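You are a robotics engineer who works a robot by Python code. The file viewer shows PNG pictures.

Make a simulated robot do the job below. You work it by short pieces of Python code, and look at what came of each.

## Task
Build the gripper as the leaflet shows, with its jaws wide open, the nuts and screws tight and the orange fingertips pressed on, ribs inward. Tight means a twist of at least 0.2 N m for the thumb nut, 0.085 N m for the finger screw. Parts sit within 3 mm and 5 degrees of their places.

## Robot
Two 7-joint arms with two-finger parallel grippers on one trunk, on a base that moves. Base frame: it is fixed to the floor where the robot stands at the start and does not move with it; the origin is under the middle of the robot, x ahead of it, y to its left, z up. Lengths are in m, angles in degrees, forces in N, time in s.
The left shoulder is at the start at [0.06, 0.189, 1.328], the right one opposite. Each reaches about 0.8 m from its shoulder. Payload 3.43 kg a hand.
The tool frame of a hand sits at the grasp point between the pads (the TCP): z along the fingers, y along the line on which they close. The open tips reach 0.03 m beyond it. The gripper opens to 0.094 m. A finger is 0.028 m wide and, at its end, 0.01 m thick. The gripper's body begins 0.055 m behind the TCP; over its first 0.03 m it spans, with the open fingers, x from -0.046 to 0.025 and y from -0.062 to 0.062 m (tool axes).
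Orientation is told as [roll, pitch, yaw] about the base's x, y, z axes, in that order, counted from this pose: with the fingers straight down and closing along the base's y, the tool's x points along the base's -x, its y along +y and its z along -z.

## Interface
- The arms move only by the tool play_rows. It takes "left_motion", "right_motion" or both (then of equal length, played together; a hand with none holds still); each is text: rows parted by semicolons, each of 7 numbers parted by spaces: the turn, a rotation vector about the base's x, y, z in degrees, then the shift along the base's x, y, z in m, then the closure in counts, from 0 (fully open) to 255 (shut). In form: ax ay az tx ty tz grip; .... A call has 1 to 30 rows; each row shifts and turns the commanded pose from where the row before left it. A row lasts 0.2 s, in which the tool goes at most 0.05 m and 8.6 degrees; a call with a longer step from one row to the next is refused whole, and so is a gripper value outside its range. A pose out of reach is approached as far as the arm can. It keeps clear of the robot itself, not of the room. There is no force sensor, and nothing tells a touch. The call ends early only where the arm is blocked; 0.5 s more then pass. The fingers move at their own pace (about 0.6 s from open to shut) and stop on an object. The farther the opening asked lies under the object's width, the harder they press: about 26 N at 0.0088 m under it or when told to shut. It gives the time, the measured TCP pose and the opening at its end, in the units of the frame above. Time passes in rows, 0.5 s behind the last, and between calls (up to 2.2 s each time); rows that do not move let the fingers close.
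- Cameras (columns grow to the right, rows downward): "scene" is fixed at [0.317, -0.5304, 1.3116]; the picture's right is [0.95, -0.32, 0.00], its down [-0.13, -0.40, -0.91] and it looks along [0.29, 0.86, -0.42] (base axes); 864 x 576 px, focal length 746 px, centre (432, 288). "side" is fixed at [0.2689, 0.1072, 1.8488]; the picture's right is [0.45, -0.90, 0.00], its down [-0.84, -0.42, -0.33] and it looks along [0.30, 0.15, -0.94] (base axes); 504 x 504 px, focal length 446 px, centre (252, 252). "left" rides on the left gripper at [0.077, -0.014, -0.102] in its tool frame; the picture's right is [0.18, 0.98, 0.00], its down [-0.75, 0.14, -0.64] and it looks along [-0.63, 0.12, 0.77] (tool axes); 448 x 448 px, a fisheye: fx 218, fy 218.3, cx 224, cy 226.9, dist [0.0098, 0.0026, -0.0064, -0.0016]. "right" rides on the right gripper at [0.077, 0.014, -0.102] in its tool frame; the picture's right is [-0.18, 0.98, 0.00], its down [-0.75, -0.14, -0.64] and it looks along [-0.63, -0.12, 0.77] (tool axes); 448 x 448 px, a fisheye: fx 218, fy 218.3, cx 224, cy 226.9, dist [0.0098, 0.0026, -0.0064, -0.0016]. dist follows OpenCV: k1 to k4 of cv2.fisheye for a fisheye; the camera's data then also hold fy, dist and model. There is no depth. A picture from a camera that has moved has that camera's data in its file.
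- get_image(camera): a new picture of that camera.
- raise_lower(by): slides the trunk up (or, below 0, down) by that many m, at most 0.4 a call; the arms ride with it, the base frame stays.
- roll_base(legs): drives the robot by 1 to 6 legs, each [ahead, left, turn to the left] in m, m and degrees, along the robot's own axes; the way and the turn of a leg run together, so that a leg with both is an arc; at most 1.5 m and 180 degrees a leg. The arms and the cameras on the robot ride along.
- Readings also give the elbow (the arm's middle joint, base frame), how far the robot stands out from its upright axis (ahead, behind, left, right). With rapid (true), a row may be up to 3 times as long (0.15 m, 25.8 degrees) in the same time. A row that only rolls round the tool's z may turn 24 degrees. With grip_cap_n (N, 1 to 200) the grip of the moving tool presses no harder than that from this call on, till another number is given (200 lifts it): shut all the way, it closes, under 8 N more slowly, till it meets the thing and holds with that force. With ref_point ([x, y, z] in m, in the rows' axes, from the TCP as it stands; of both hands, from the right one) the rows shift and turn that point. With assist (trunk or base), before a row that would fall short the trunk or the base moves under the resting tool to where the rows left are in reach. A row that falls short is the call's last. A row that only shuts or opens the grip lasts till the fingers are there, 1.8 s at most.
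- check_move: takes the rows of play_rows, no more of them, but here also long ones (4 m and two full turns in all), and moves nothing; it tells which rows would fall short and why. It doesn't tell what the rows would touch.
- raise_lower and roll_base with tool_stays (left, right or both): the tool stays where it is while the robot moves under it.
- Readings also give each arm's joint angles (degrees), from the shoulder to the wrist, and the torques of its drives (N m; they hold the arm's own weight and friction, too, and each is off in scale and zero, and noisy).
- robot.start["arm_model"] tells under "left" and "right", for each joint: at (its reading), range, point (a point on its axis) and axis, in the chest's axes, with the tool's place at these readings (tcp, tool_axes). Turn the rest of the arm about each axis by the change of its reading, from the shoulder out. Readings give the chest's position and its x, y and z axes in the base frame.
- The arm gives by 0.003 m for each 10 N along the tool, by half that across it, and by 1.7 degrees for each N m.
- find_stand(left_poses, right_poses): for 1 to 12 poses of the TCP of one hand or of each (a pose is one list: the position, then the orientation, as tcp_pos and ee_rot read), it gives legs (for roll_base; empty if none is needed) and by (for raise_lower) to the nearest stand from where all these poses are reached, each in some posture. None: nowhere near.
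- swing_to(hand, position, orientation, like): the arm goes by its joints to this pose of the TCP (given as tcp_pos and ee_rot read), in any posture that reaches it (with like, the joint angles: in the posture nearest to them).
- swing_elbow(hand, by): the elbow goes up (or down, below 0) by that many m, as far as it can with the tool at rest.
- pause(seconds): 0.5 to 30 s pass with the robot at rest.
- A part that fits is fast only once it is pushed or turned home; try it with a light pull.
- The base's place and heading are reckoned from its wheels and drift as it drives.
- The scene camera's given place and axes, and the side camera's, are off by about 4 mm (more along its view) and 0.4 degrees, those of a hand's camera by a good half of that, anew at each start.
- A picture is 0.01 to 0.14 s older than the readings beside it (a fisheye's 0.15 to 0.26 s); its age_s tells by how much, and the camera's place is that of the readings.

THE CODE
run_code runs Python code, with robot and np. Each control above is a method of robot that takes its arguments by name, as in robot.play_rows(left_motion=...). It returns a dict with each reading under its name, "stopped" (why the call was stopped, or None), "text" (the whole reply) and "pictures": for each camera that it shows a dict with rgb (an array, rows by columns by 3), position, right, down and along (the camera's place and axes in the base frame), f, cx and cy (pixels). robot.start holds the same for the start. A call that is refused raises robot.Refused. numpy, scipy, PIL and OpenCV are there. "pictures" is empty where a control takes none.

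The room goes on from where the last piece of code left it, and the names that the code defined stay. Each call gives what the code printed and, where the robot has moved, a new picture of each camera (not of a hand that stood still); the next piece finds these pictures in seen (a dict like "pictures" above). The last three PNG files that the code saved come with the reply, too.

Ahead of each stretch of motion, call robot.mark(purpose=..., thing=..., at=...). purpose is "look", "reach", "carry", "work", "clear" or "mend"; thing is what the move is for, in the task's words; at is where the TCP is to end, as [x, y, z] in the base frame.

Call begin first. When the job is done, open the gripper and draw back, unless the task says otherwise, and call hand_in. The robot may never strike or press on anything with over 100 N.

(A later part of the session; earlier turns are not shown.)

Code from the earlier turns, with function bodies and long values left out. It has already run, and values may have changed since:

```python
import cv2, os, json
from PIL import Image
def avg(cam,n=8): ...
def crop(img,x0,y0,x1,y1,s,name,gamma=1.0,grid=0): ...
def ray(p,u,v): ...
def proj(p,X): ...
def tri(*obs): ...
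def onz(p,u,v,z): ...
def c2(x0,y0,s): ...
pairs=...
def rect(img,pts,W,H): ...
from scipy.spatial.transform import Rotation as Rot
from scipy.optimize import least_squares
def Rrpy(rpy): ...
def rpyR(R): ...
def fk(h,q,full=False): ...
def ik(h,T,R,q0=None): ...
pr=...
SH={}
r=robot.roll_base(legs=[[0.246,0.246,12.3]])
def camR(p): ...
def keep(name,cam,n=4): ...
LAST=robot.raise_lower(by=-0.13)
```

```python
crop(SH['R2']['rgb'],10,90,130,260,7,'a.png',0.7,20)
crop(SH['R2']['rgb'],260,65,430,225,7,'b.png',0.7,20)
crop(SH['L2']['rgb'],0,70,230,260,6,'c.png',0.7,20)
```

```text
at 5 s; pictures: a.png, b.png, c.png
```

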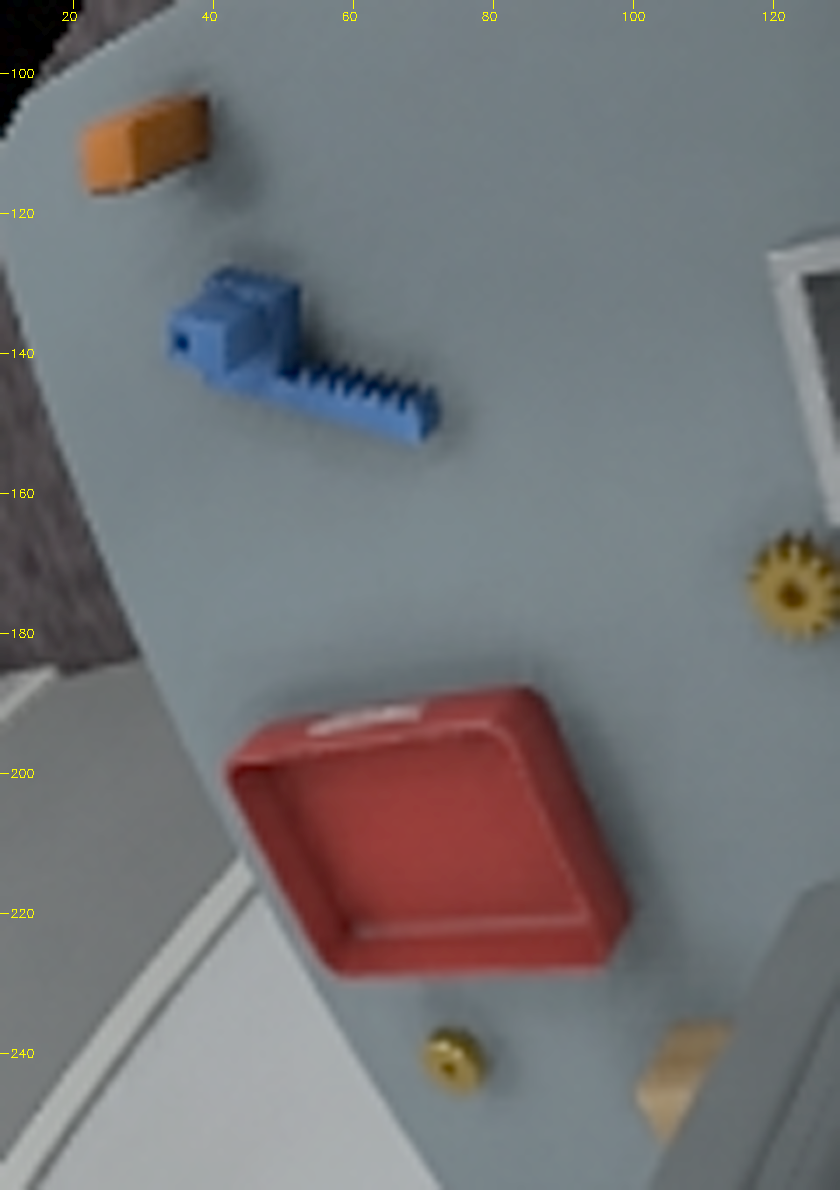

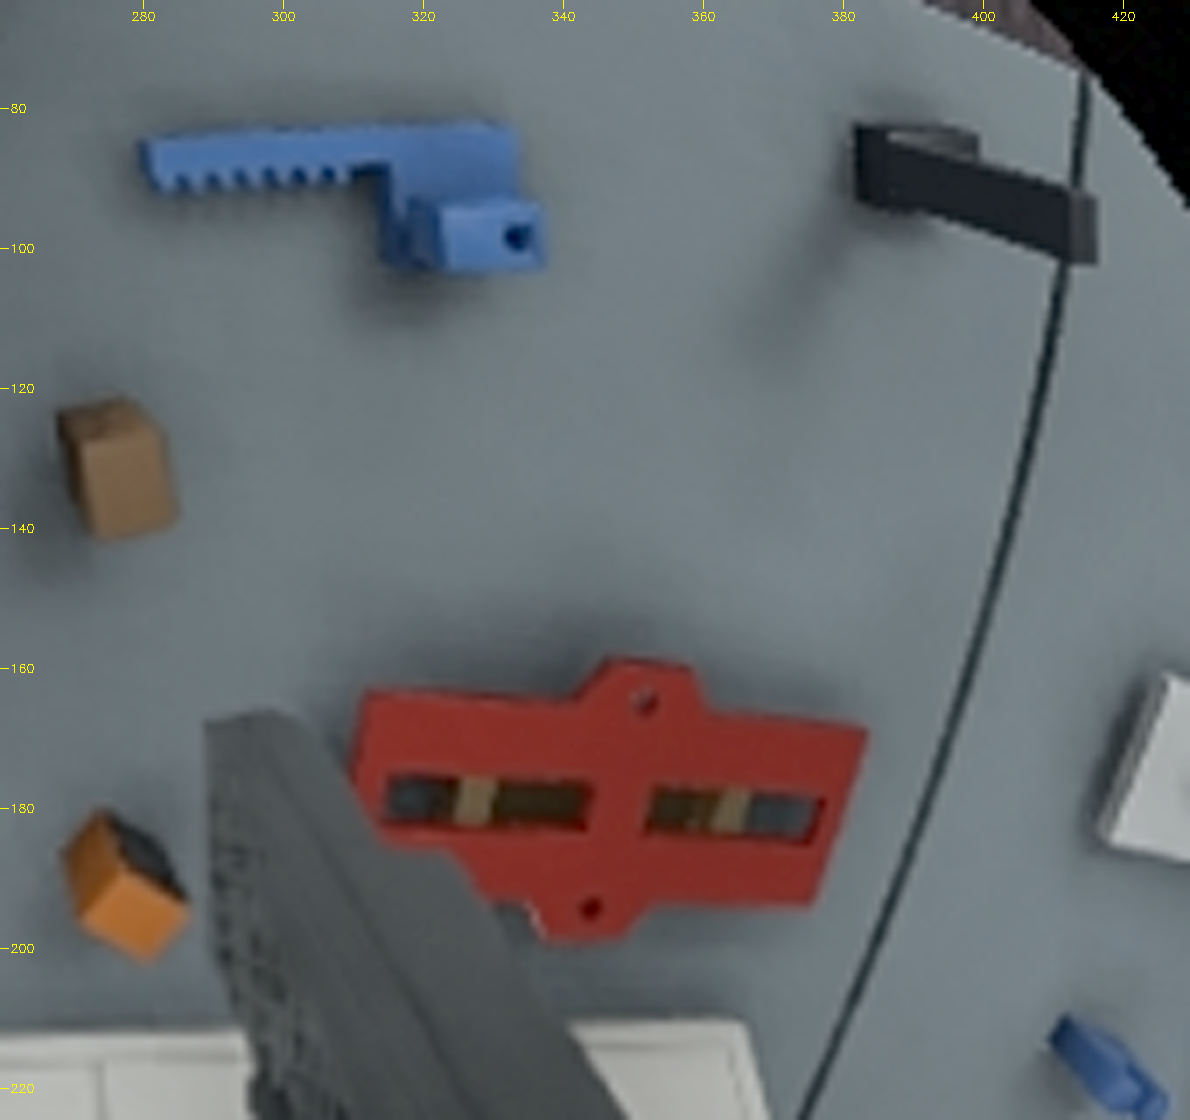

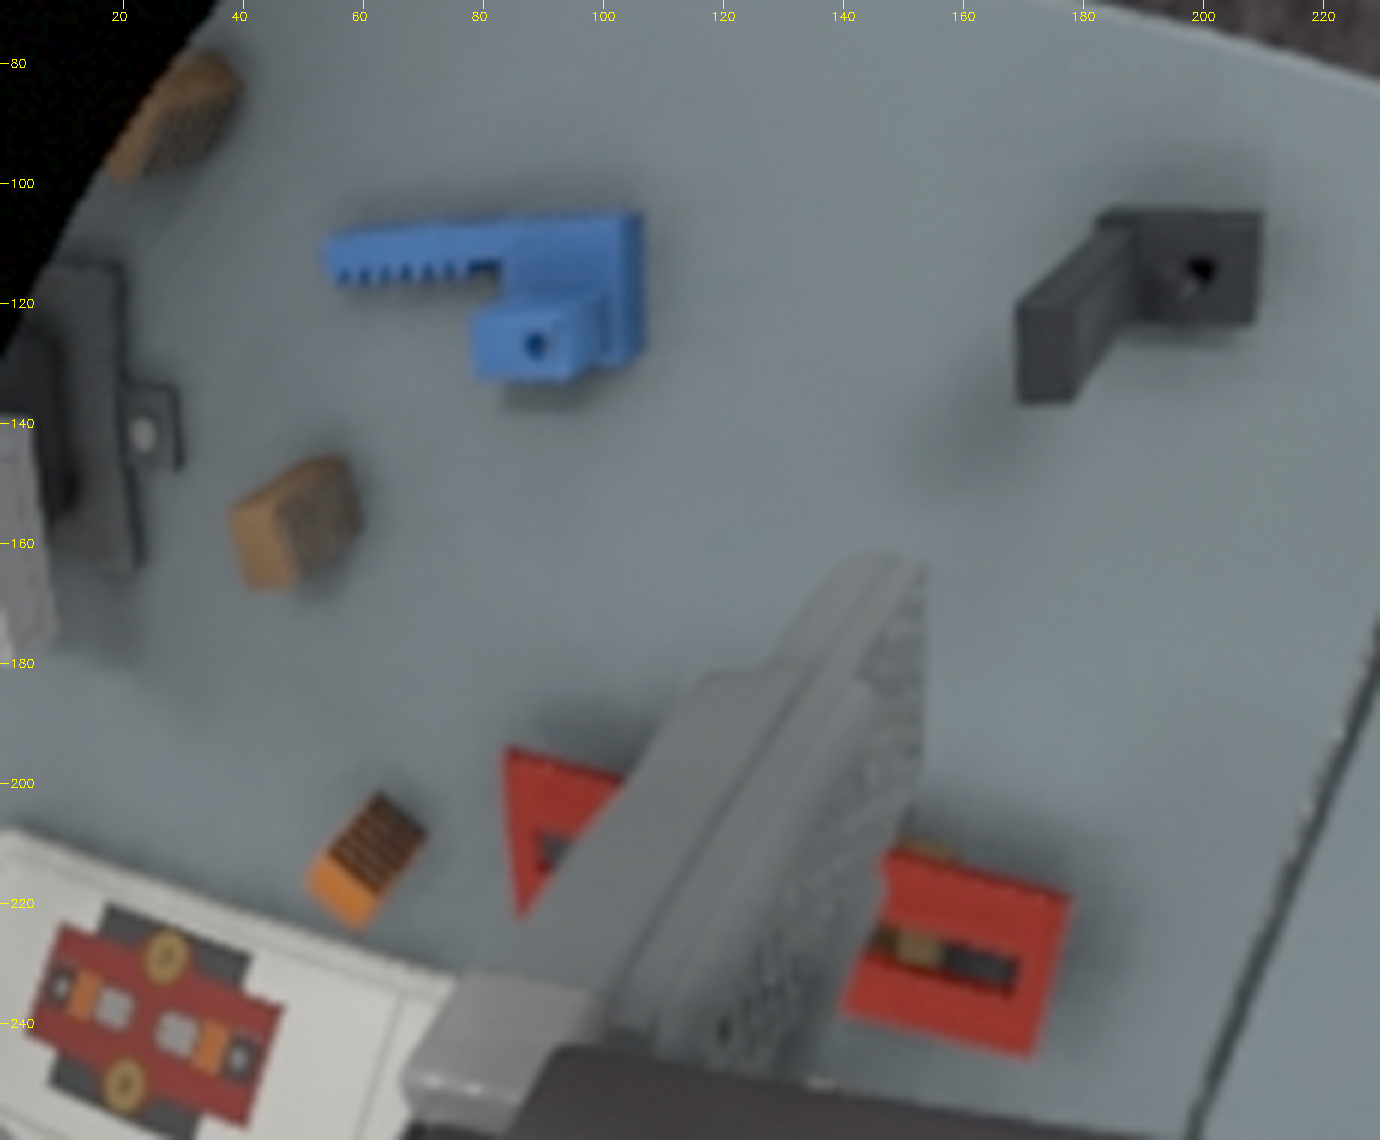

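```python
def orth(M):
    U,_,Vt=np.linalg.svd(M); return U@Vt
NOM={'right':(np.array([0.077,0.014,-0.102]),orth(np.array([[-0.1833,0.9831,0],[-0.7543,-0.1406,-0.6413],[-0.6305,-0.1176,0.7672]]).T)),
     'left':(np.array([0.077,-0.014,-0.102]),orth(np.array([[0.1833,0.9831,0],[-0.7543,0.1406,-0.6413],[-0.6305,0.1176,0.7672]]).T))}
def rv(v): return Rot.from_rotvec(v).as_matrix()
def toolpose_read(p):
    h=p['cam']; rd=p['read']
    R1=Rrpy(rd[h+'_ee_rot']); t1=np.array(rd[h+'_tcp_pos'])
    R2=orth(camR(p))@NOM[h][1].T
    T,A=fk(h,rd[h+'_joint angles']); Cx=orth(np.array(rd['chest axes']).T)
    R3=orth(Cx@A); t3=Cx@T+rd['chest position']
    R=orth(R1+R2+R3); t2=p['position']-R@NOM[h][0]
    return (t1+t2+t3)/3,R
def mk(p,pos,R):
    q={k:p[k] for k in ('f','cx','cy','fy','dist','model','rgb','f32') if k in p}
    q.update(position=pos,right=R[:,0],down=R[:,1],along=R[:,2]); return q
OBS={}
def add(shot,cf,**pts):
    for k,v in pts.items(): OBS[(shot,k)]=np.array(cf(*v))
ren={'rackR hole':'rackR','rackL hole':'rackL','cov h1':'covh1','cov h2':'covh2','h c1':'c1','h c2':'c2','h c3':'c3','h c4':'c4','leaf br':'lbr','leaf bl':'lbl','leaf tr':'ltr','leaf tl':'ltl'}
for k,(s_,d_) in list(pairs.items())+[(k,pr[k]) for k in ('leaf tr','leaf tl','blk1','blk2','blk3','finger hole')]:
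    if k in('tipR','tipL'): continue
    k=ren.get(k,k); OBS[('S0',k)]=np.array(s_); OBS[('D0',k)]=np.array(d_)
add('S0',c2(355,240,9),c1=(72,490),c2=(417,424),c3=(822,858),c4=(440,947),axle=(428,668),covh1=(212,268),covh2=(517,215),cvc1=(95,122),cvc2=(370,75))
add('S0',c2(265,230,9),rackL=(527,541))
add('D0',c2(85,180,9),rackL=(574,591),covh1=(564,195),covh2=(658,21),fLhole=(113,570),cvc1=(335,100))
add('R1',c2(50,40,4),nut1=(508,120),pinion=(381,436),c4=(401,272),c1=(746,240),c2=(749,361),c3=(420,388),axle=(574,310),rackR=(93,315),rackL=(1018,199),covh1=(1098,403),covh2=(1082,501),nut2=(180,684),lbr=(504,579),lbl=(1171,567),cvc1=(1211,418),cvc2=(1194,503))
add('R2',c2(100,50,7),nut1=(409,135),pinion=(162,876),c4=(137,535),c1=(1000,440),c2=(1000,746),c3=(201,807),axle=(562,620))
add('R2',c2(10,90,7),rackR=(181,342),nut2=(449,1068))
add('R2',c2(260,65,7),rackL=(517,237),covh1=(644,702),covh2=(591,909),cvc1=(869,732),cvc2=(812,906),lbl=(745,1021))
add('L1',c2(0,50,4),nut1=(146,103),rackL=(516,229),fLhole=(830,204),lbr=(128,515),cvc1=(759,513),cvc2=(735,606),axle=(101,305),c2=(206,379),lbl=(724,665))
add('L2',c2(0,70,6),rackL=(536,344),fLhole=(1199,271),cvc1=(1072,898),cvc2=(1032,1057))
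HE={'right':np.zeros(6),'left':np.zeros(6)}
FX={'scene':np.zeros(6),'side':np.zeros(6)}
DP={}
def toolpose(nm,d=None):
    p=SH[nm]
    if 'tp' not in p: p['tp']=toolpose_read(p)
    t,R=p['tp']; d=DP.get(nm,np.zeros(6)) if d is None else d
    return t+d[:3]*1e-3, rv(np.radians(d[3:]))@R
def view(nm,he=None,d=None):
    p=SH[nm]; h=p['cam']
    if h in FX:
        x=FX[h] if he is None else he
        return mk(p,p['position']+x[:3]*1e-3,rv(np.radians(x[3:]))@orth(camR(p)))
    x=HE[h] if he is None else he
    t,R=toolpose(nm,d)
    return mk(p,t+R@(NOM[h][0]+x[:3]*1e-3),R@rv(np.radians(x[3:]))@NOM[h][1])
PT={}
def BA(verbose=True):
    names=sorted({k for s,k in OBS}); shots=sorted({s for s,k in OBS}); hs=[s for s in shots if SH[s]['cam'] in HE]
    for k in names:
        if k not in PT: PT[k]=tri(*[(view(s),*OBS[(s,kk)]) for s,kk in OBS if kk==k])[0]
    x0=np.r_[HE['right'],HE['left'],FX['scene'],FX['side'],np.concatenate([DP.get(s,np.zeros(6)) for s in hs]),np.concatenate([PT[k]*1e3 for k in names])]
    by={s:[(names.index(k),OBS[(ss,k)]) for ss,k in OBS if ss==s] for s in shots}
    def un(x):
        return {'right':x[:6],'left':x[6:12],'scene':x[12:18],'side':x[18:24]},{s:x[24+6*i:30+6*i] for i,s in enumerate(hs)},x[24+6*len(hs):].reshape(-1,3)*1e-3
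    def f(x,det=False):
        he,dp,X=un(x); out=[]; D={}
        for s in shots:
            v=view(s,he[SH[s]['cam']],dp.get(s)); idx=[i for i,_ in by[s]]
            e=proj(v,X[idx])-np.array([u for _,u in by[s]]); out.append(e.ravel()/0.3); D[s]=dict(zip([names[i] for i in idx],np.round(e,2).tolist()))
        for h in HE: out.append(he[h]/np.r_[[1.8]*3,[0.2]*3])
        for h in FX: out.append(he[h]/np.r_[[8]*3,[0.5]*3])
        for s in hs: out.append(dp[s]/np.r_[[0.6]*3,[0.06]*3])
        return D if det else np.concatenate(out)
    s=least_squares(f,x0,loss='soft_l1',f_scale=2)
    he,dp,X=un(s.x)
    for h in HE: HE[h]=he[h].copy()
    for h in FX: FX[h]=he[h].copy()
    DP.update({k:v.copy() for k,v in dp.items()}); PT.update(dict(zip(names,X)))
    if verbose:
        print(HE,FX); print(DP)
        for k,v in f(s.x,True).items(): print(k,{a:b for a,b in v.items() if np.hypot(*b)>0.45},'rms',np.sqrt(np.mean(np.square(list(v.values())))).round(2))
        for k in names: print(k,PT[k])
BA()
```

```text
{'right': array([ 1.8511,  0.2753,  0.2001,  0.107 , -0.1012, -0.0126]), 'left': array([-1.9104, -0.0611, -0.3594, -0.1589, -0.0405, -0.11  ])} {'scene': array([ 2.4294,  1.2303, -5.727 ,  0.2036,  0.3728, -0.2491]), 'side': array([-2.3061, -5.8662,  2.4544,  0.0203,  0.1838, -0.0073])}
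{'L1': array([0.1938, 0.3813, 0.083 , 0.018 , 0.004 , 0.0097]), 'L2': array([-0.0066, -0.3432, -0.0432, -0.0049, -0.0009,  0.0004]), 'R1': array([ 0.1109,  0.5667, -0.067 , -0.0242, -0.0124,  0.0056]), 'R2': array([-0.3052, -0.5794,  0.044 ,  0.0168, -0.0019, -0.0044])}
D0 {'lbr': [0.31, 0.42]} rms 0.17
L1 {'axle': [-0.31, 0.48]} rms 0.22
L2 {} rms 0.14
R1 {'lbl': [-0.53, -0.35]} rms 0.2
R2 {} rms 0.15
S0 {'cvc2': [-0.46, 0.24]} rms 0.15
axle [0.5535 0.2915 0.8741]
blk1 [0.7814 0.2175 0.8297]
blk2 [0.8176 0.2213 0.8301]
blk3 [0.8266 0.081  0.8315]
c1 [0.5201 0.3652 0.8749]
c2 [0.5754 0.3688 0.8755]
c3 [0.5869 0.2179 0.8754]
c4 [0.5321 0.2136 0.8742]
covh1 [0.5932 0.5648 0.8189]
covh2 [0.6529 0.5693 0.8192]
cvc1 [0.5901 0.641  0.8182]
cvc2 [0.6455 0.6452 0.819 ]
fLhole [0.4414 0.6203 0.8142]
finger hole [0.8907 0.1527 0.8131]
keyhole [0.8086 0.1001 0.8302]
lbl [0.6966 0.6528 0.8024]
lbr [0.7319 0.2331 0.8015]
ltl [0.8446 0.6625 1.063 ]
ltr [0.8814 0.2467 1.0604]
nut1 [0.4649 0.2515 0.8114]
nut2 [ 0.8072 -0.0199  0.8105]
pinion [0.634  0.1701 0.8079]
rackL [0.4895 0.4969 0.8287]
rackR [0.5356 0.0059 0.8268]
screw1 [0.8006 0.2002 0.8366]
screw2 [0.8037 0.1548 0.836 ]
at 5 s; pictures: none, as the robot has not moved
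```

```python
from scipy.spatial.transform import Slerp
CMD={'right':[toolpose('R2')[0].copy(),Rrpy([-0.07,0.07,12.3]),0],'left':[toolpose('L2')[0].copy(),Rrpy([-0.03,0.05,12.3]),0]}
for nm in('R2','L2'): SH[nm]['cmd']={h:(CMD[h][0].copy(),CMD[h][1].copy()) for h in CMD}
LOG=[]
def G(w): return int(round(np.clip(255*(1-w/0.094),0,255)))
def Yaw(y): return Rrpy([0,0,y])
def plan(h,wps,v=0.04,w=7.5,blend=0.03,ease=True,nmin=1):
    """wps: (pos,R or None,grip or None); a rounded polyline, cut in rows"""
    p0,Rc,g0=CMD[h]; Ps=[p0.copy()]; Rs=[Rc]; Gs=[g0]
    for wp in wps:
        Ps.append(np.array(wp[0],float)); Rs.append(Rs[-1] if len(wp)<2 or wp[1] is None else wp[1]); Gs.append(Gs[-1] if len(wp)<3 or wp[2] is None else wp[2])
    Ps=np.array(Ps); n=len(Ps)
    dur=np.array([max(np.linalg.norm(Ps[i+1]-Ps[i])/v,np.degrees(Rot.from_matrix(Rs[i+1]@Rs[i].T).magnitude())/w,1e-3) for i in range(n-1)])
    T=np.r_[0,np.cumsum(dur)]; sl=Slerp(T,Rot.from_matrix(Rs))
    lin=lambda t:np.array([np.interp(t,T,Ps[:,k]) for k in range(3)])
    def pos(t):
        for i in range(1,n-1):
            ta=dur[i-1]*min(0.5,blend/max(np.linalg.norm(Ps[i]-Ps[i-1]),1e-6)); tb=dur[i]*min(0.5,blend/max(np.linalg.norm(Ps[i+1]-Ps[i]),1e-6))
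            if T[i]-ta<t<T[i]+tb:
                u=(t-T[i]+ta)/(ta+tb); return (1-u)**2*lin(T[i]-ta)+2*u*(1-u)*Ps[i]+u*u*lin(T[i]+tb)
        return lin(t)
    N=max(int(np.ceil(T[-1]-1e-6))+(2 if ease and T[-1]>1 else 0),nmin,1)
    while True:
        wt=np.ones(N)
        if ease and N>=3: wt[0]=0.55; wt[-1]=0.3; wt[-2]=0.7
        ts=np.minimum(np.cumsum(wt)/wt.sum()*T[-1],T[-1])
        out=[(pos(t),sl(t).as_matrix(),int(round(np.interp(t,T,Gs)))) for t in ts]
        pp=[(p0,Rc)]+[o[:2] for o in out]
        if all(np.linalg.norm(b_[0]-a_[0])<0.049 and np.degrees(Rot.from_matrix(b_[1]@a_[1].T).magnitude())<max(8.4,w+0.3) for a_,b_ in zip(pp,pp[1:])): return out
        N+=1
def rows(h,seq):
    p,R,_=CMD[h]; p=p.copy(); out=[]
    for q,Rq,gq in seq:
        d=np.round(q-p,5); a_=np.round(Rot.from_matrix(Rq@R.T).as_rotvec(degrees=True),3)
        out.append('%.3f %.3f %.3f %.5f %.5f %.5f %d'%(*a_,*d,gq)); p=p+d; R=rv(np.radians(a_))@R
    return '; '.join(out),(p,R,seq[-1][2])
def report(h,r=None):
    r=r or LAST; p,R,g=CMD[h]
    T,A=fk(h,r[h+'_joint angles']); Cx=orth(np.array(r['chest axes']).T)
    print(h,'t',r['time'],'cmd',p,rpyR(R).round(2),'| read-cmd mm',((np.array(r[h+'_tcp_pos'])-p)*1e3).round(1),'fk-cmd',((Cx@T+r['chest position']-p)*1e3).round(1),
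      'rot',Rot.from_matrix(Rrpy(r[h+'_ee_rot'])@R.T).as_rotvec(degrees=True).round(2),'open',r[h+'_opening'],'\n   q',r[h+'_joint angles'],'tq',r[h+'_joint torques'],'chest',r['chest position'],'stopped',r['stopped'])
def play(seqs,quiet=False,**kw):
    global LAST
    n=max(len(s) for s in seqs.values())
    seqs={h:s+[s[-1]]*(n-len(s)) for h,s in seqs.items()}
    for i in range(0,n,30):
        a_={}; new={}
        for h,s in seqs.items(): a_[h+'_motion'],new[h]=rows(h,s[i:i+30])
        LAST=robot.play_rows(**a_,**kw)
        for h in new: CMD[h]=list(new[h])
        LOG.append(({h:tuple(CMD[h]) for h in CMD},{k:v for k,v in LAST.items() if k!='pictures'}))
        if LAST['stopped']: print('STOPPED',LAST['text']); break
    if not quiet:
        for h in seqs: report(h)
    return LAST
def go(h,wps,v=0.04,w=7.5,blend=0.03,ease=True,nmin=1,**kw): return play({h:plan(h,wps,v,w,blend,ease,nmin)},**kw)
def chk(h,wps,**kw):
    s=plan(h,wps,**kw); r=robot.check_move(**{h+'_motion':rows(h,s[:30])[0]}); print(len(s),r['text'])
def grip(h,g,**kw): return play({h:[(CMD[h][0],CMD[h][1],g)]},**kw)
HYAW=4.4
wp=[([0.60,0.22,0.98],None,G(0.07)),([0.634,0.170,0.885],Yaw(HYAW),G(0.046))]
chk('right',wp)
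robot.mark(purpose='reach',thing='pinion',at=[0.634,0.170,0.833])
go('right',wp); print(LAST['text'])
keep('R3','right'); keep('S3','scene')
crop(SH['R3']['rgb'],130,20,380,250,5,'a.png',0.7,20)
```

```text
9 every row is in reach
right t 7.8 cmd [0.634 0.17  0.885] [0.  0.  4.4] | read-cmd mm [-0.3  0.7  0.9] fk-cmd [ 0.3 -1.6  2.2] rot [-0.12  0.19  0.1 ] open 0.0455 
   q [-0.7, 37.3, 30.3, 104.5, -0.2, 7.9, 8.7] tq [0.72, -11.53, -5.68, -2.27, -0.05, -0.09, -0.03] chest [0.2175, 0.268, 1.2005] stopped None
time: 7.8
left_tcp_pos: [0.4608, 0.6571, 0.9613]
left_ee_rot: [0.0, 0.0, 12.3]
left_opening: 0.094
left_joint angles: [28.1, 22.3, 28.0, 117.4, 0.2, 12.4, -28.3]
left_joint torques: [-0.49, -9.13, -6.95, -1.61, -0.17, 0.02, -0.1]
left_elbow: [0.3901, 0.5974, 1.4212]
right_tcp_pos: [0.6337, 0.1707, 0.8859]
right_ee_rot: [-0.1, 0.2, 4.5]
right_opening: 0.0455
right_joint angles: [-0.7, 37.3, 30.3, 104.5, -0.2, 7.9, 8.7]
right_joint torques: [0.72, -11.53, -5.68, -2.27, -0.05, -0.09, -0.03]
right_elbow: [0.5656, 0.1546, 1.3571]
right joints allow a turn about the tool's z of: [160.0, -180.0]
trunk travel left (down, up): [-0.77, 0.22]
robot x, y, heading: [0.2132, 0.265, 12.0]
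stands out: [0.437, 0.264, 0.391, 0.255]
chest position: [0.2175, 0.268, 1.2005]
chest axes: [[0.9771, 0.2129, -0.0016], [-0.2129, 0.9771, -0.0005], [0.0014, 0.0008, 1.0]]
at 8 s; pictures: scene, right, side, a.png
```

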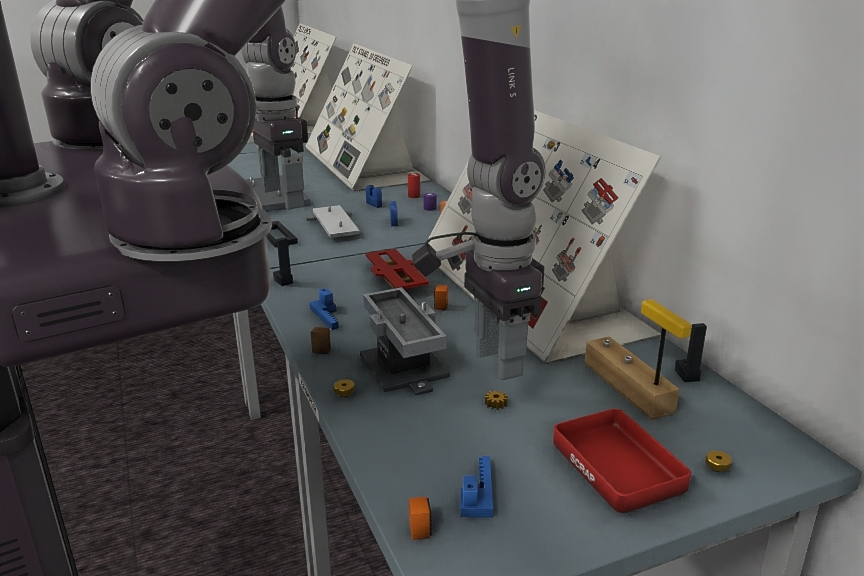

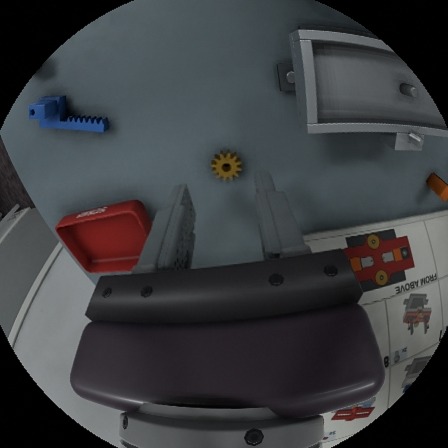

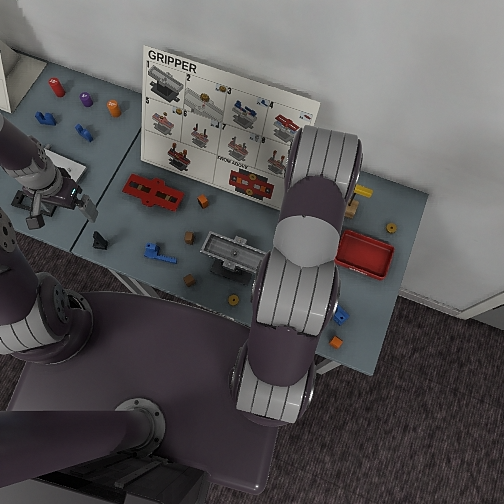

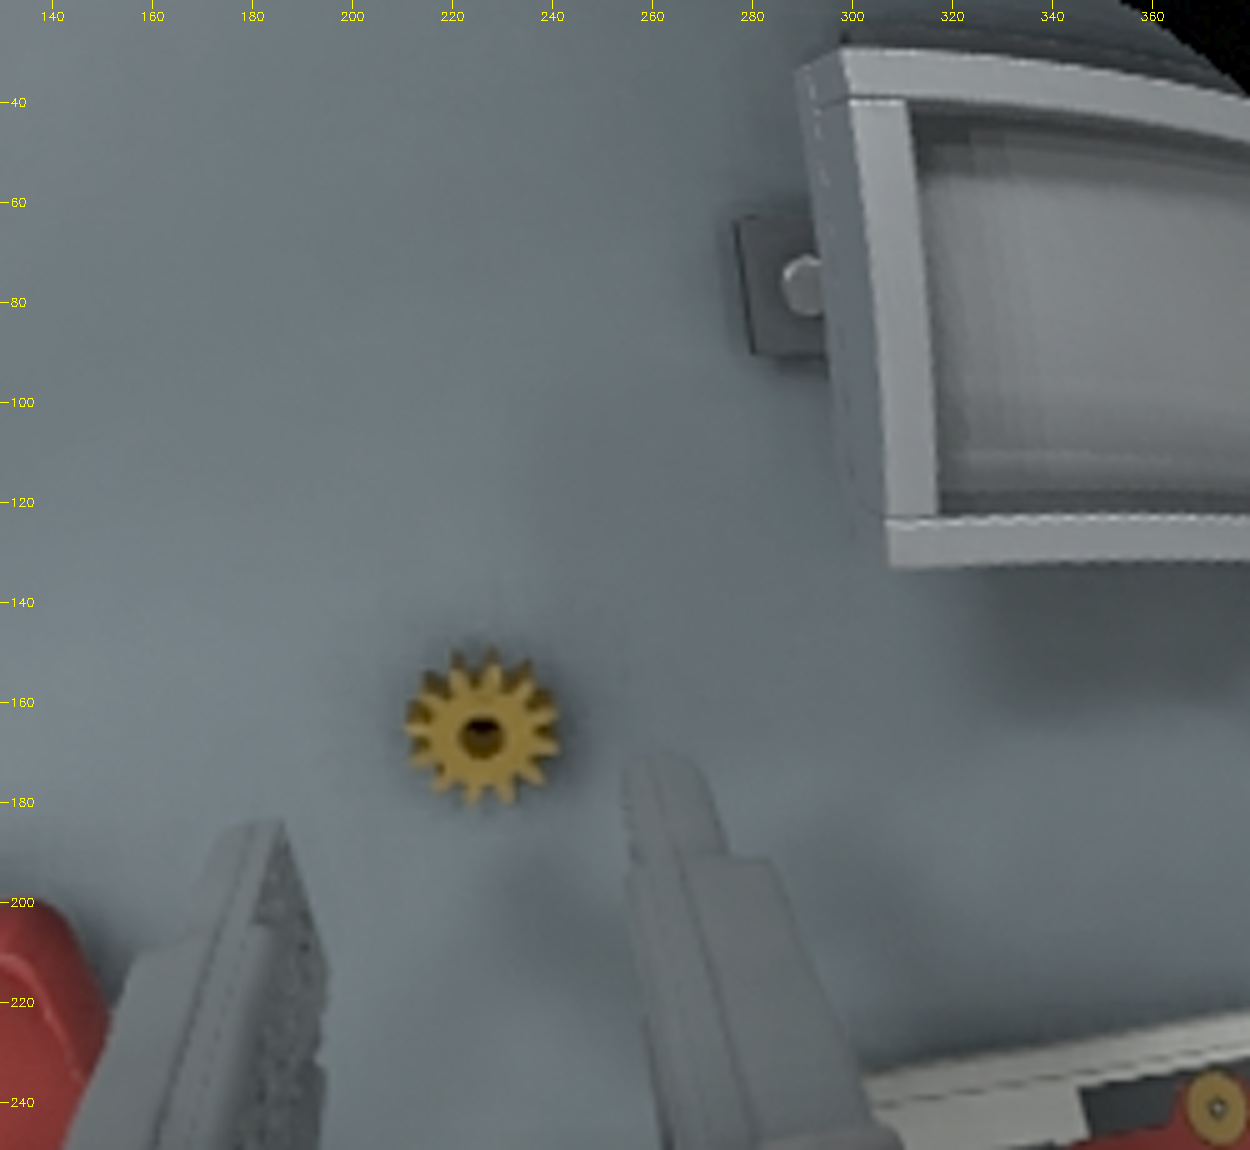

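```python
def Rz(y): return rv(np.radians([0,0,y]))
def topview(v,cen,yaw,su,sw,sc,gamma=0.7,grid=5,R=None):
    """image down=+u (local x), right=+w (local y); su,sw=(lo,hi) in mm; sc px/mm"""
    if isinstance(v,str): v=view(v)
    us=np.arange(su[0],su[1],1/sc); ws=np.arange(sw[0],sw[1],1/sc)
    U,W=np.meshgrid(us,ws,indexing='ij'); R=Rz(yaw) if R is None else R
    X=np.array(cen)+(np.stack([U,W,0*U],-1)*1e-3)@R.T
    uv=proj(v,X).astype(np.float32)
    im=cv2.remap(v['f32'].astype(np.float32),uv[...,0],uv[...,1],cv2.INTER_CUBIC)
    im=np.ascontiguousarray((255*(np.clip(im,0,255)/255)**gamma).astype(np.uint8))
    if grid:
        for u in np.arange(np.ceil(su[0]/grid)*grid,su[1],grid):
            Y=int(round((u-su[0])*sc)); cv2.putText(im,'%g'%u,(8,Y+4),0,0.35,(255,255,0),1)
            for w in np.arange(np.ceil(sw[0]/grid)*grid,sw[1],grid):
                Xp=int(round((w-sw[0])*sc)); cv2.circle(im,(Xp,Y),2 if (u==0 and w==0) else 1,(255,0,0) if (u==0 or w==0) else (255,255,0),-1)
        for w in np.arange(np.ceil(sw[0]/grid)*grid,sw[1],grid): cv2.putText(im,'%g'%w,(int((w-sw[0])*sc)-8,12),0,0.35,(255,255,0),1)
    return im
def save(name,*ims,ax=0):
    if ax==0: m=max(i.shape[1] for i in ims); ims=[np.pad(i,((0,4),(0,m-i.shape[1]),(0,0))) for i in ims]
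    else: m=max(i.shape[0] for i in ims); ims=[np.pad(i,((0,m-i.shape[0]),(0,4),(0,0))) for i in ims]
    Image.fromarray(np.concatenate(ims,ax)).save(name)
add('R3',c2(130,20,5),pinion=(482,738),c4=(840,48),c3=(890,567))
crop(SH['R3']['rgb'],330,50,448,220,7,'a.png',0.7,10)
crop(SH['R3']['rgb'],20,80,120,150,12,'b.png',0.7,10)
save('c.png',topview('R2',[0.4895,0.4969,0.810],12,(-28,16),(-75,20),12),topview('L2',[0.4895,0.4969,0.810],12,(-28,16),(-75,20),12))
```

```text
at 8 s; pictures: a.png, b.png, c.png
```

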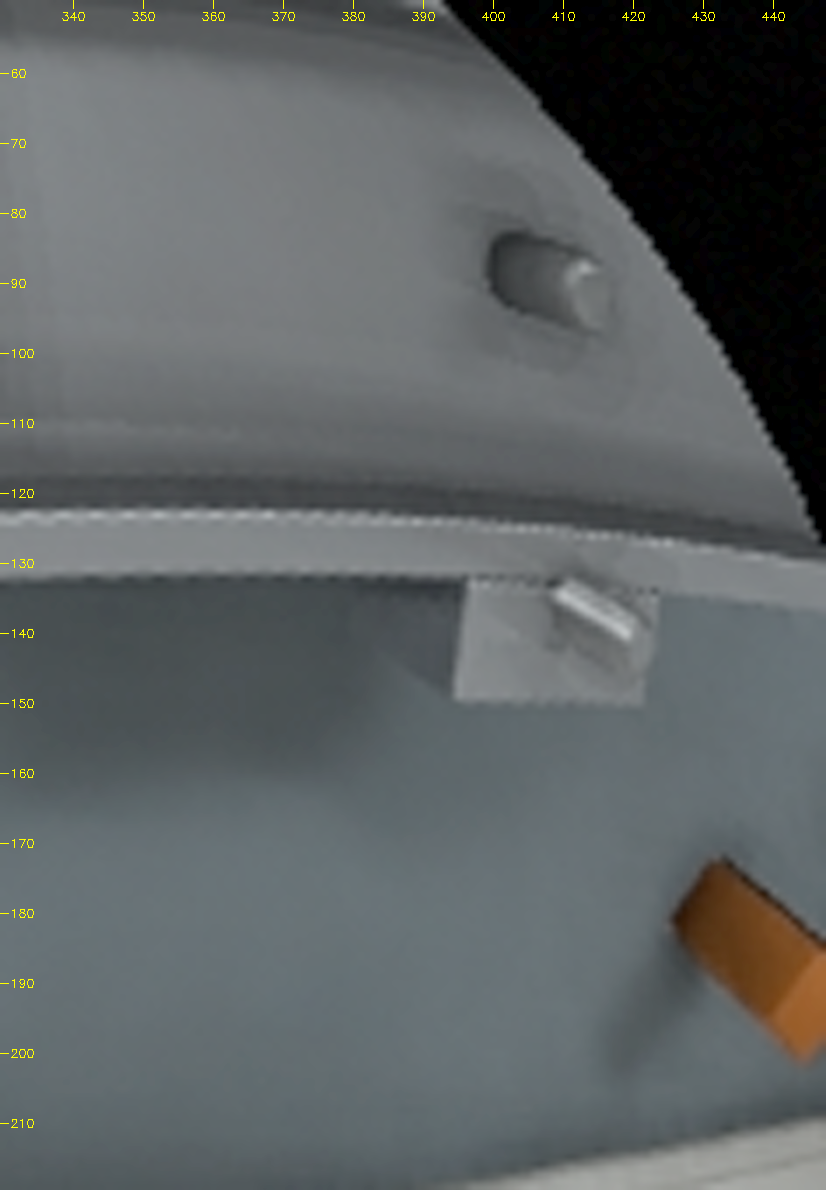

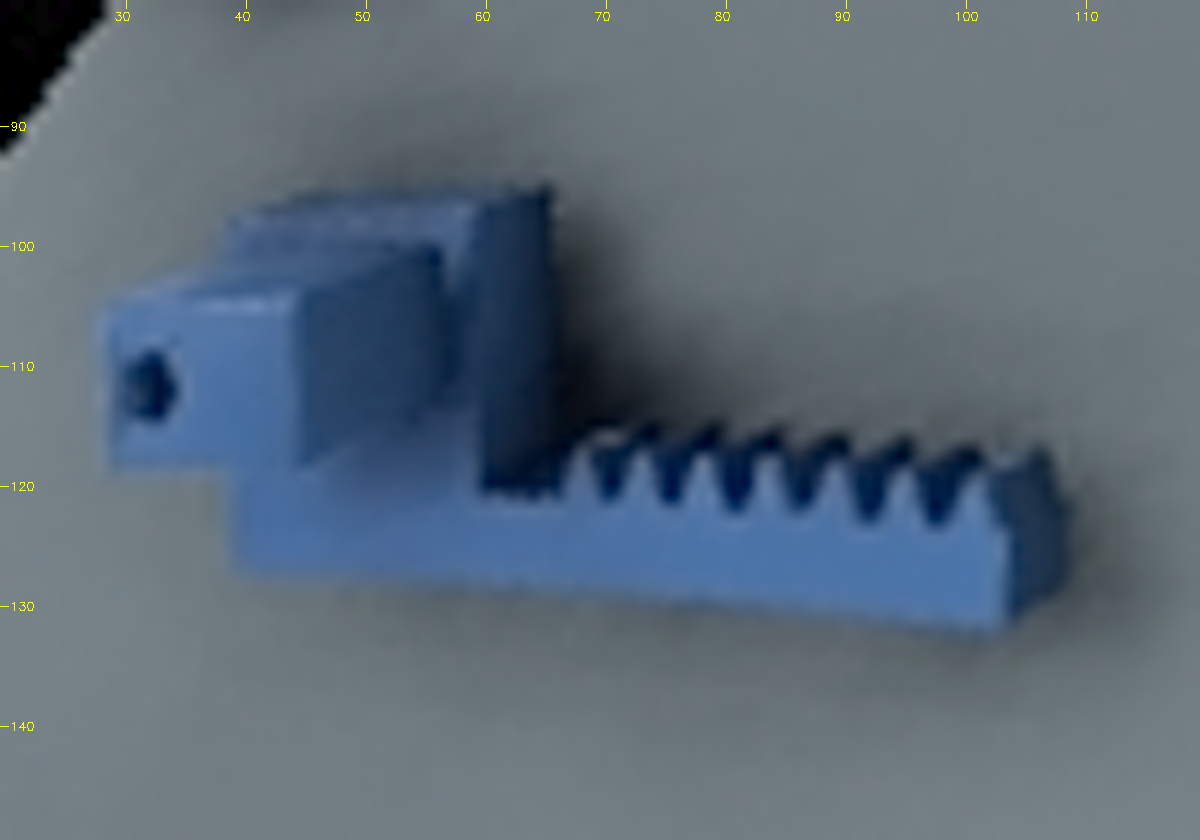

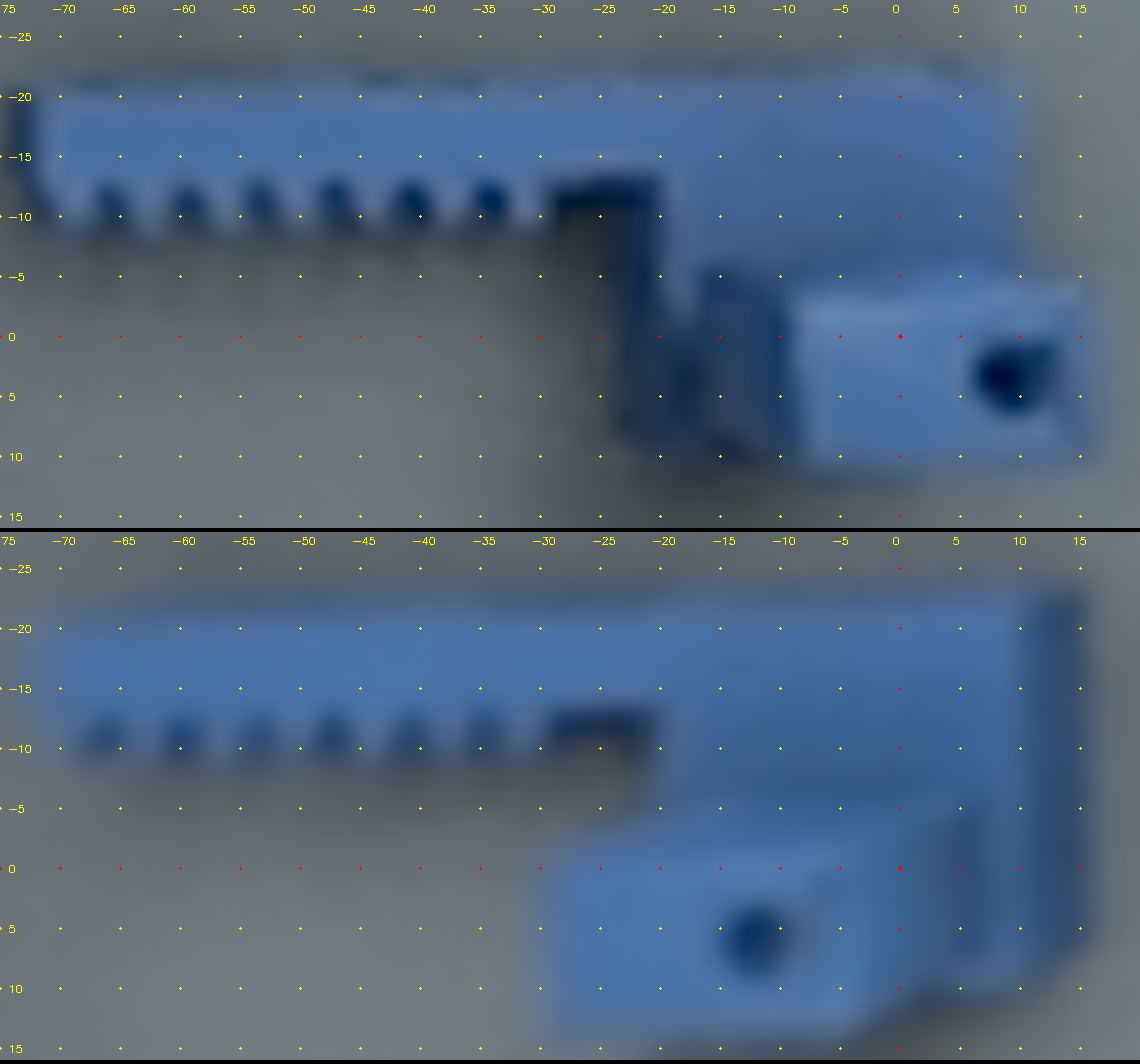

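```python
from scipy.ndimage import map_coordinates
from scipy.sparse import lil_matrix
def seg(a,b,n,lab,m=0.0):
    a=np.array(a,float); b=np.array(b,float); t=np.linspace(m,1-m,n)[:,None] if m else ((np.arange(n)+.5)/n)[:,None]
    return (lab,a+(b-a)*t,np.tile((b-a)/np.linalg.norm(b-a),(n,1)))
def circ(c_,r,n,lab,a0=0,a1=360):
    t=np.radians(a0+(a1-a0)*(np.arange(n)+.5)/n); return (lab,np.array(c_,float)+r*np.stack([np.cos(t),np.sin(t),0*t],1),np.stack([-np.sin(t),np.cos(t),0*t],1))
def rectE(u0,u1,w0,w1,z,nu,nw,lab,m=0.1):
    return [seg([u0,w0,z],[u0,w1,z],nw,lab+'u0',m),seg([u1,w0,z],[u1,w1,z],nw,lab+'u1',m),seg([u0,w0,z],[u1,w0,z],nu,lab+'w0',m),seg([u0,w1,z],[u1,w1,z],nu,lab+'w1',m)]
DIM=dict(L=76.,W=27.5,Li=70.,Wi=21.5,bl=13.,bw=41.,
         rk_end=9.5,rk_tip=-71.5,rk_head=-20.,rk_back=-21.,rk_side=9.,rk_root=-13.,rk_h=10.,rk_top=29.,po_w1=6.,po_w0=-17.,po_u=7.,rk_t0=-31.3,rk_hole=2.5,
         cL=76.,cW=27.5,s_u=8.,s0=9.,s1=67.,c_hu=30.,c_hr=3.,pin_r=14.,pin_b=3.5)
def E_housing(D):
    L,W,Li,Wi,bl,bw=[D[k] for k in('L','W','Li','Wi','bl','bw')]; E=[]
    for s,n in((-1,'0'),(1,'1')):
        E+=[seg([s*W,-L+2,0],[s*W,-bl-3,0],14,'ou'+n),seg([s*W,bl+3,0],[s*W,L-2,0],14,'ou'+n),seg([-W+2,s*L,0],[W-2,s*L,0],14,'ow'+n),
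            seg([s*Wi,-Li+2,0],[s*Wi,Li-2,0],30,'iu'+n),seg([-Wi+2,s*Li,0],[Wi-2,s*Li,0],12,'iw'+n),seg([s*bw,-bl+2,0],[s*bw,bl-2,0],6,'bu'+n),
            seg([s*(W+3),-bl,0],[s*(bw-2),-bl,0],3,'bw0'),seg([s*(W+3),bl,0],[s*(bw-2),bl,0],3,'bw1')]
    return E
def E_rack(D):
    h=D['rk_h']-D['rk_top']
    E=rectE(-D['po_u'],D['po_u'],D['po_w0'],D['po_w1'],0,5,7,'post',0.15)
    E+=[circ([0,0,0],D['rk_hole'],10,'hole'),seg([D['rk_back'],D['rk_tip']+2,h],[D['rk_back'],D['rk_end']-2,h],22,'back'),
        seg([D['rk_back']+2,D['rk_end'],h],[D['rk_side']-2,D['rk_end'],h],8,'end'),seg([D['rk_back']+1.5,D['rk_tip'],h],[D['rk_root']-1,D['rk_tip'],h],3,'tip'),
        seg([D['rk_root']+2,D['rk_head'],h],[D['rk_side']-2,D['rk_head'],h],6,'head'),seg([D['rk_root'],-28,h],[D['rk_root'],-22,h],3,'root'),
        seg([D['rk_side'],D['rk_head']+2,h],[D['rk_side'],D['rk_end']-2,h],8,'side')]
    return E
def B_rack(D): return [([-D['po_u'],D['po_w0'],-19],[D['po_u'],D['po_w1'],0])]
def E_cover(D):
    E=[]
    for s,n in((-1,'0'),(1,'1')):
        E+=[seg([s*D['cW'],-D['cL']+2,0],[s*D['cW'],-20,0],12,'ou'+n),seg([s*D['cW'],20,0],[s*D['cW'],D['cL']-2,0],12,'ou'+n),seg([-D['cW']+2,s*D['cL'],0],[D['cW']-2,s*D['cL'],0],12,'ow'+n),circ([s*D['c_hu'],0,0],D['c_hr'],10,'hole'+n)]
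        E+=rectE(-D['s_u'],D['s_u'],*sorted([s*D['s0'],s*D['s1']]),0,4,12,'slot'+n,0.15)
    return E
MOD={'housing':[E_housing,None],'rackL':[E_rack,B_rack],'rackR':[E_rack,B_rack],'cover':[E_cover,None]}
POSE={'housing':np.array([553.6,291.4,875.,0,0,4.4]),'rackL':np.array([489.5,496.9,828.7,0,0,12.5]),'rackR':np.array([535.6,5.9,828.,0,0,0.]),'cover':np.array([623.,567.,819.,0,0,4.4])}
def PR(x): return Rot.from_euler('xyz',x[3:6],degrees=True).as_matrix()
def hitbox(o,X,lo,hi):
    d=X-o; d=np.where(np.abs(d)<1e-12,1e-12,d); t0=(np.array(lo)-o)/d; t1=(np.array(hi)-o)/d
    tn=np.minimum(t0,t1).max(1); tf=np.maximum(t0,t1).min(1); return (tn<tf)&(tf>0)&(tn<0.998)
def gripmask(nm,v,X,mg=0.0015):
    p=SH[nm]; h=p['cam']
    if h not in HE: return np.zeros(len(X),bool)
    t,R=toolpose(nm); o=R.T@(v['position']-t); Xt=(X-t)@R; w=p['read'][h+'_opening']/2
    m=hitbox(o,Xt,[-.046,-.064,-.2],[.028,.064,-.052])
    for s in(-1,1):
        for th,z1 in((0.011,0.031),(0.021,0.0),(0.026,-0.04)):
            y=sorted([s*(w-mg),s*(w+th+mg)]); m|=hitbox(o,Xt,[-.014-mg,y[0],-.06],[.014+mg,y[1],z1+mg])
    return m
def medges(mod,pose,D=None):
    E=MOD[mod][0](D or DIM); R=PR(pose)
    return np.concatenate([[e[0]]*len(e[1]) for e in E]),(np.concatenate([e[1] for e in E])@R.T+pose[:3])*1e-3,np.concatenate([e[2] for e in E])@R.T
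def find_edges(v,uv,nrm,rng,thr):
    s=np.arange(-rng-1,rng+1.01,0.25); tg=np.stack([-nrm[:,1],nrm[:,0]],1); prof=0
    if 'sp' not in v:
        from scipy.ndimage import spline_filter
        v['sp']=[spline_filter((255*(np.clip(v['f32'][...,k],0,255)/255)),3) for k in range(3)]
    for o in(-.8,0,.8):
        Pp=uv[:,None]+s[None,:,None]*nrm[:,None]+o*tg[:,None]
        prof=prof+np.stack([map_coordinates(v['sp'][k],[Pp[...,1],Pp[...,0]],order=3,prefilter=False,mode='nearest') for k in range(3)],-1)/3
    g=np.linalg.norm(prof[:,4:]-prof[:,:-4],axis=-1); ss=s[2:-2]
    pk=np.zeros_like(g,bool); pk[:,1:-1]=(g[:,1:-1]>g[:,:-2])&(g[:,1:-1]>=g[:,2:])
    sc=np.where(pk,g*np.exp(-0.5*(ss/(rng*0.9))**2),0); j=np.clip(sc.argmax(1),1,len(ss)-2); ii=np.arange(len(j))
    a_,b_,c_=g[ii,j-1],g[ii,j],g[ii,j+1]; off=ss[j]+0.25*np.clip(0.5*(a_-c_)/np.minimum(a_-2*b_+c_,-1e-9),-1,1)
    return off,(sc[ii,j]>0)&(b_>thr),b_
def measure(nm,mod,pose,rng=2,thr=10,skip=(),only=None,extra=None):
    v=view(nm); lab,X,T=medges(mod,pose); uv=proj(v,X); d=proj(v,X+T*1e-4)-uv; d/=np.linalg.norm(d,axis=1)[:,None]; n=np.stack([-d[:,1],d[:,0]],1)
    H,W=v['rgb'].shape[:2]; ok=(uv[:,0]>4)&(uv[:,0]<W-5)&(uv[:,1]>4)&(uv[:,1]<H-5)
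    if v.get('model')=='fisheye': ok&=np.hypot(uv[:,0]-224,uv[:,1]-227)<238
    ok&=~gripmask(nm,v,X)
    if MOD[mod][1]:
        R=PR(pose); o=R.T@(v['position']*1e3-pose[:3]); Xl=(X*1e3-pose[:3])@R
        for lo,hi in MOD[mod][1](DIM):
            inside=np.all((Xl>np.array(lo)-.6)&(Xl<np.array(hi)+.6),1)
            ok&=~np.where(inside,hitbox(o,Xl,np.array(lo)+.3,np.array(hi)-.3),hitbox(o,Xl,np.array(lo)-1,np.array(hi)+1))
    ok&=np.array([not any(l.startswith(k) for k in skip) and (only is None or any(l.startswith(k) for k in only)) for l in lab])
    if extra is not None: ok&=extra(v,X,uv,lab)
    off,good,st=find_edges(v,uv,n,rng,thr); idx=np.where(ok&good)[0]
    return dict(idx=idx,uv=(uv+off[:,None]*n)[idx],n=n[idx],lab=lab[idx],st=st[idx])
def overlay(nm,items,box,s,gamma=0.7,meas=()):
    v=view(nm); x0,y0,x1,y1=box; im=cv2.resize(v['rgb'][y0:y1,x0:x1],None,fx=s,fy=s,interpolation=cv2.INTER_CUBIC); im=np.ascontiguousarray((255*(im/255.)**gamma).astype(np.uint8))
    dr=lambda uv,col,r:[cv2.circle(im,(int((u-x0+.5)*s*16),int((w-y0+.5)*s*16)),int(r*16),col,-1,cv2.LINE_AA,4) for u,w in uv if abs(u)<3000 and abs(w)<3000]
    for it in items: dr(proj(v,medges(*it)[1] if isinstance(it,tuple) else np.atleast_2d(it)),(255,0,0),1.3)
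    for m in meas: dr(m['uv'],(0,255,0),1.0)
    return im
def box_of(nm,X,m=8):
    uv=proj(view(nm),X); H,W=SH[nm]['rgb'].shape[:2]
    return (int(max(uv[:,0].min()-m,0)),int(max(uv[:,1].min()-m,0)),int(min(uv[:,0].max()+m,W)),int(min(uv[:,1].max()+m,H)))
BA(False); print(HE,DP['R3'],PT['pinion'],PT['rackR'])
X1=onz(view('R3'),*c2(20,80,12)(235,572),0.809); X2=onz(view('R3'),*c2(20,80,12)(1003,632),0.809); print(X1,X2)
POSE['rackR'][5]=np.degrees(np.arctan2(*(X1-X2)[[1,0]]))-90; print(POSE['rackR'])
save('a.png',overlay('R3',[('rackR',POSE['rackR'])],(20,85,120,145),11),overlay('R2',[('rackL',POSE['rackL'])],(270,70,350,112),11))
save('b.png',overlay('R3',[('housing',POSE['housing'])],(270,20,448,165),7))
save('c.png',overlay('R2',[('housing',POSE['housing'])],(110,95,260,175),8),overlay('R2',[('cover',POSE['cover'])],(300,150,400,210),8))
```

```text
{'right': array([ 2.1444,  0.7587,  0.36  ,  0.2164, -0.1331, -0.0099]), 'left': array([-1.904 , -0.9018, -0.5476, -0.0786, -0.0301, -0.1171])} [-0.0379  0.1284 -0.636   0.0011  0.0067 -0.0025] [0.6335 0.1704 0.8103] [0.5353 0.0071 0.8294]
[ 0.5529 -0.011   0.809 ] [0.5822 0.0655 0.809 ]
[ 535.6       5.9     828.        0.        0.     -200.8864]
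at 8 s; pictures: a.png, b.png, c.png
```

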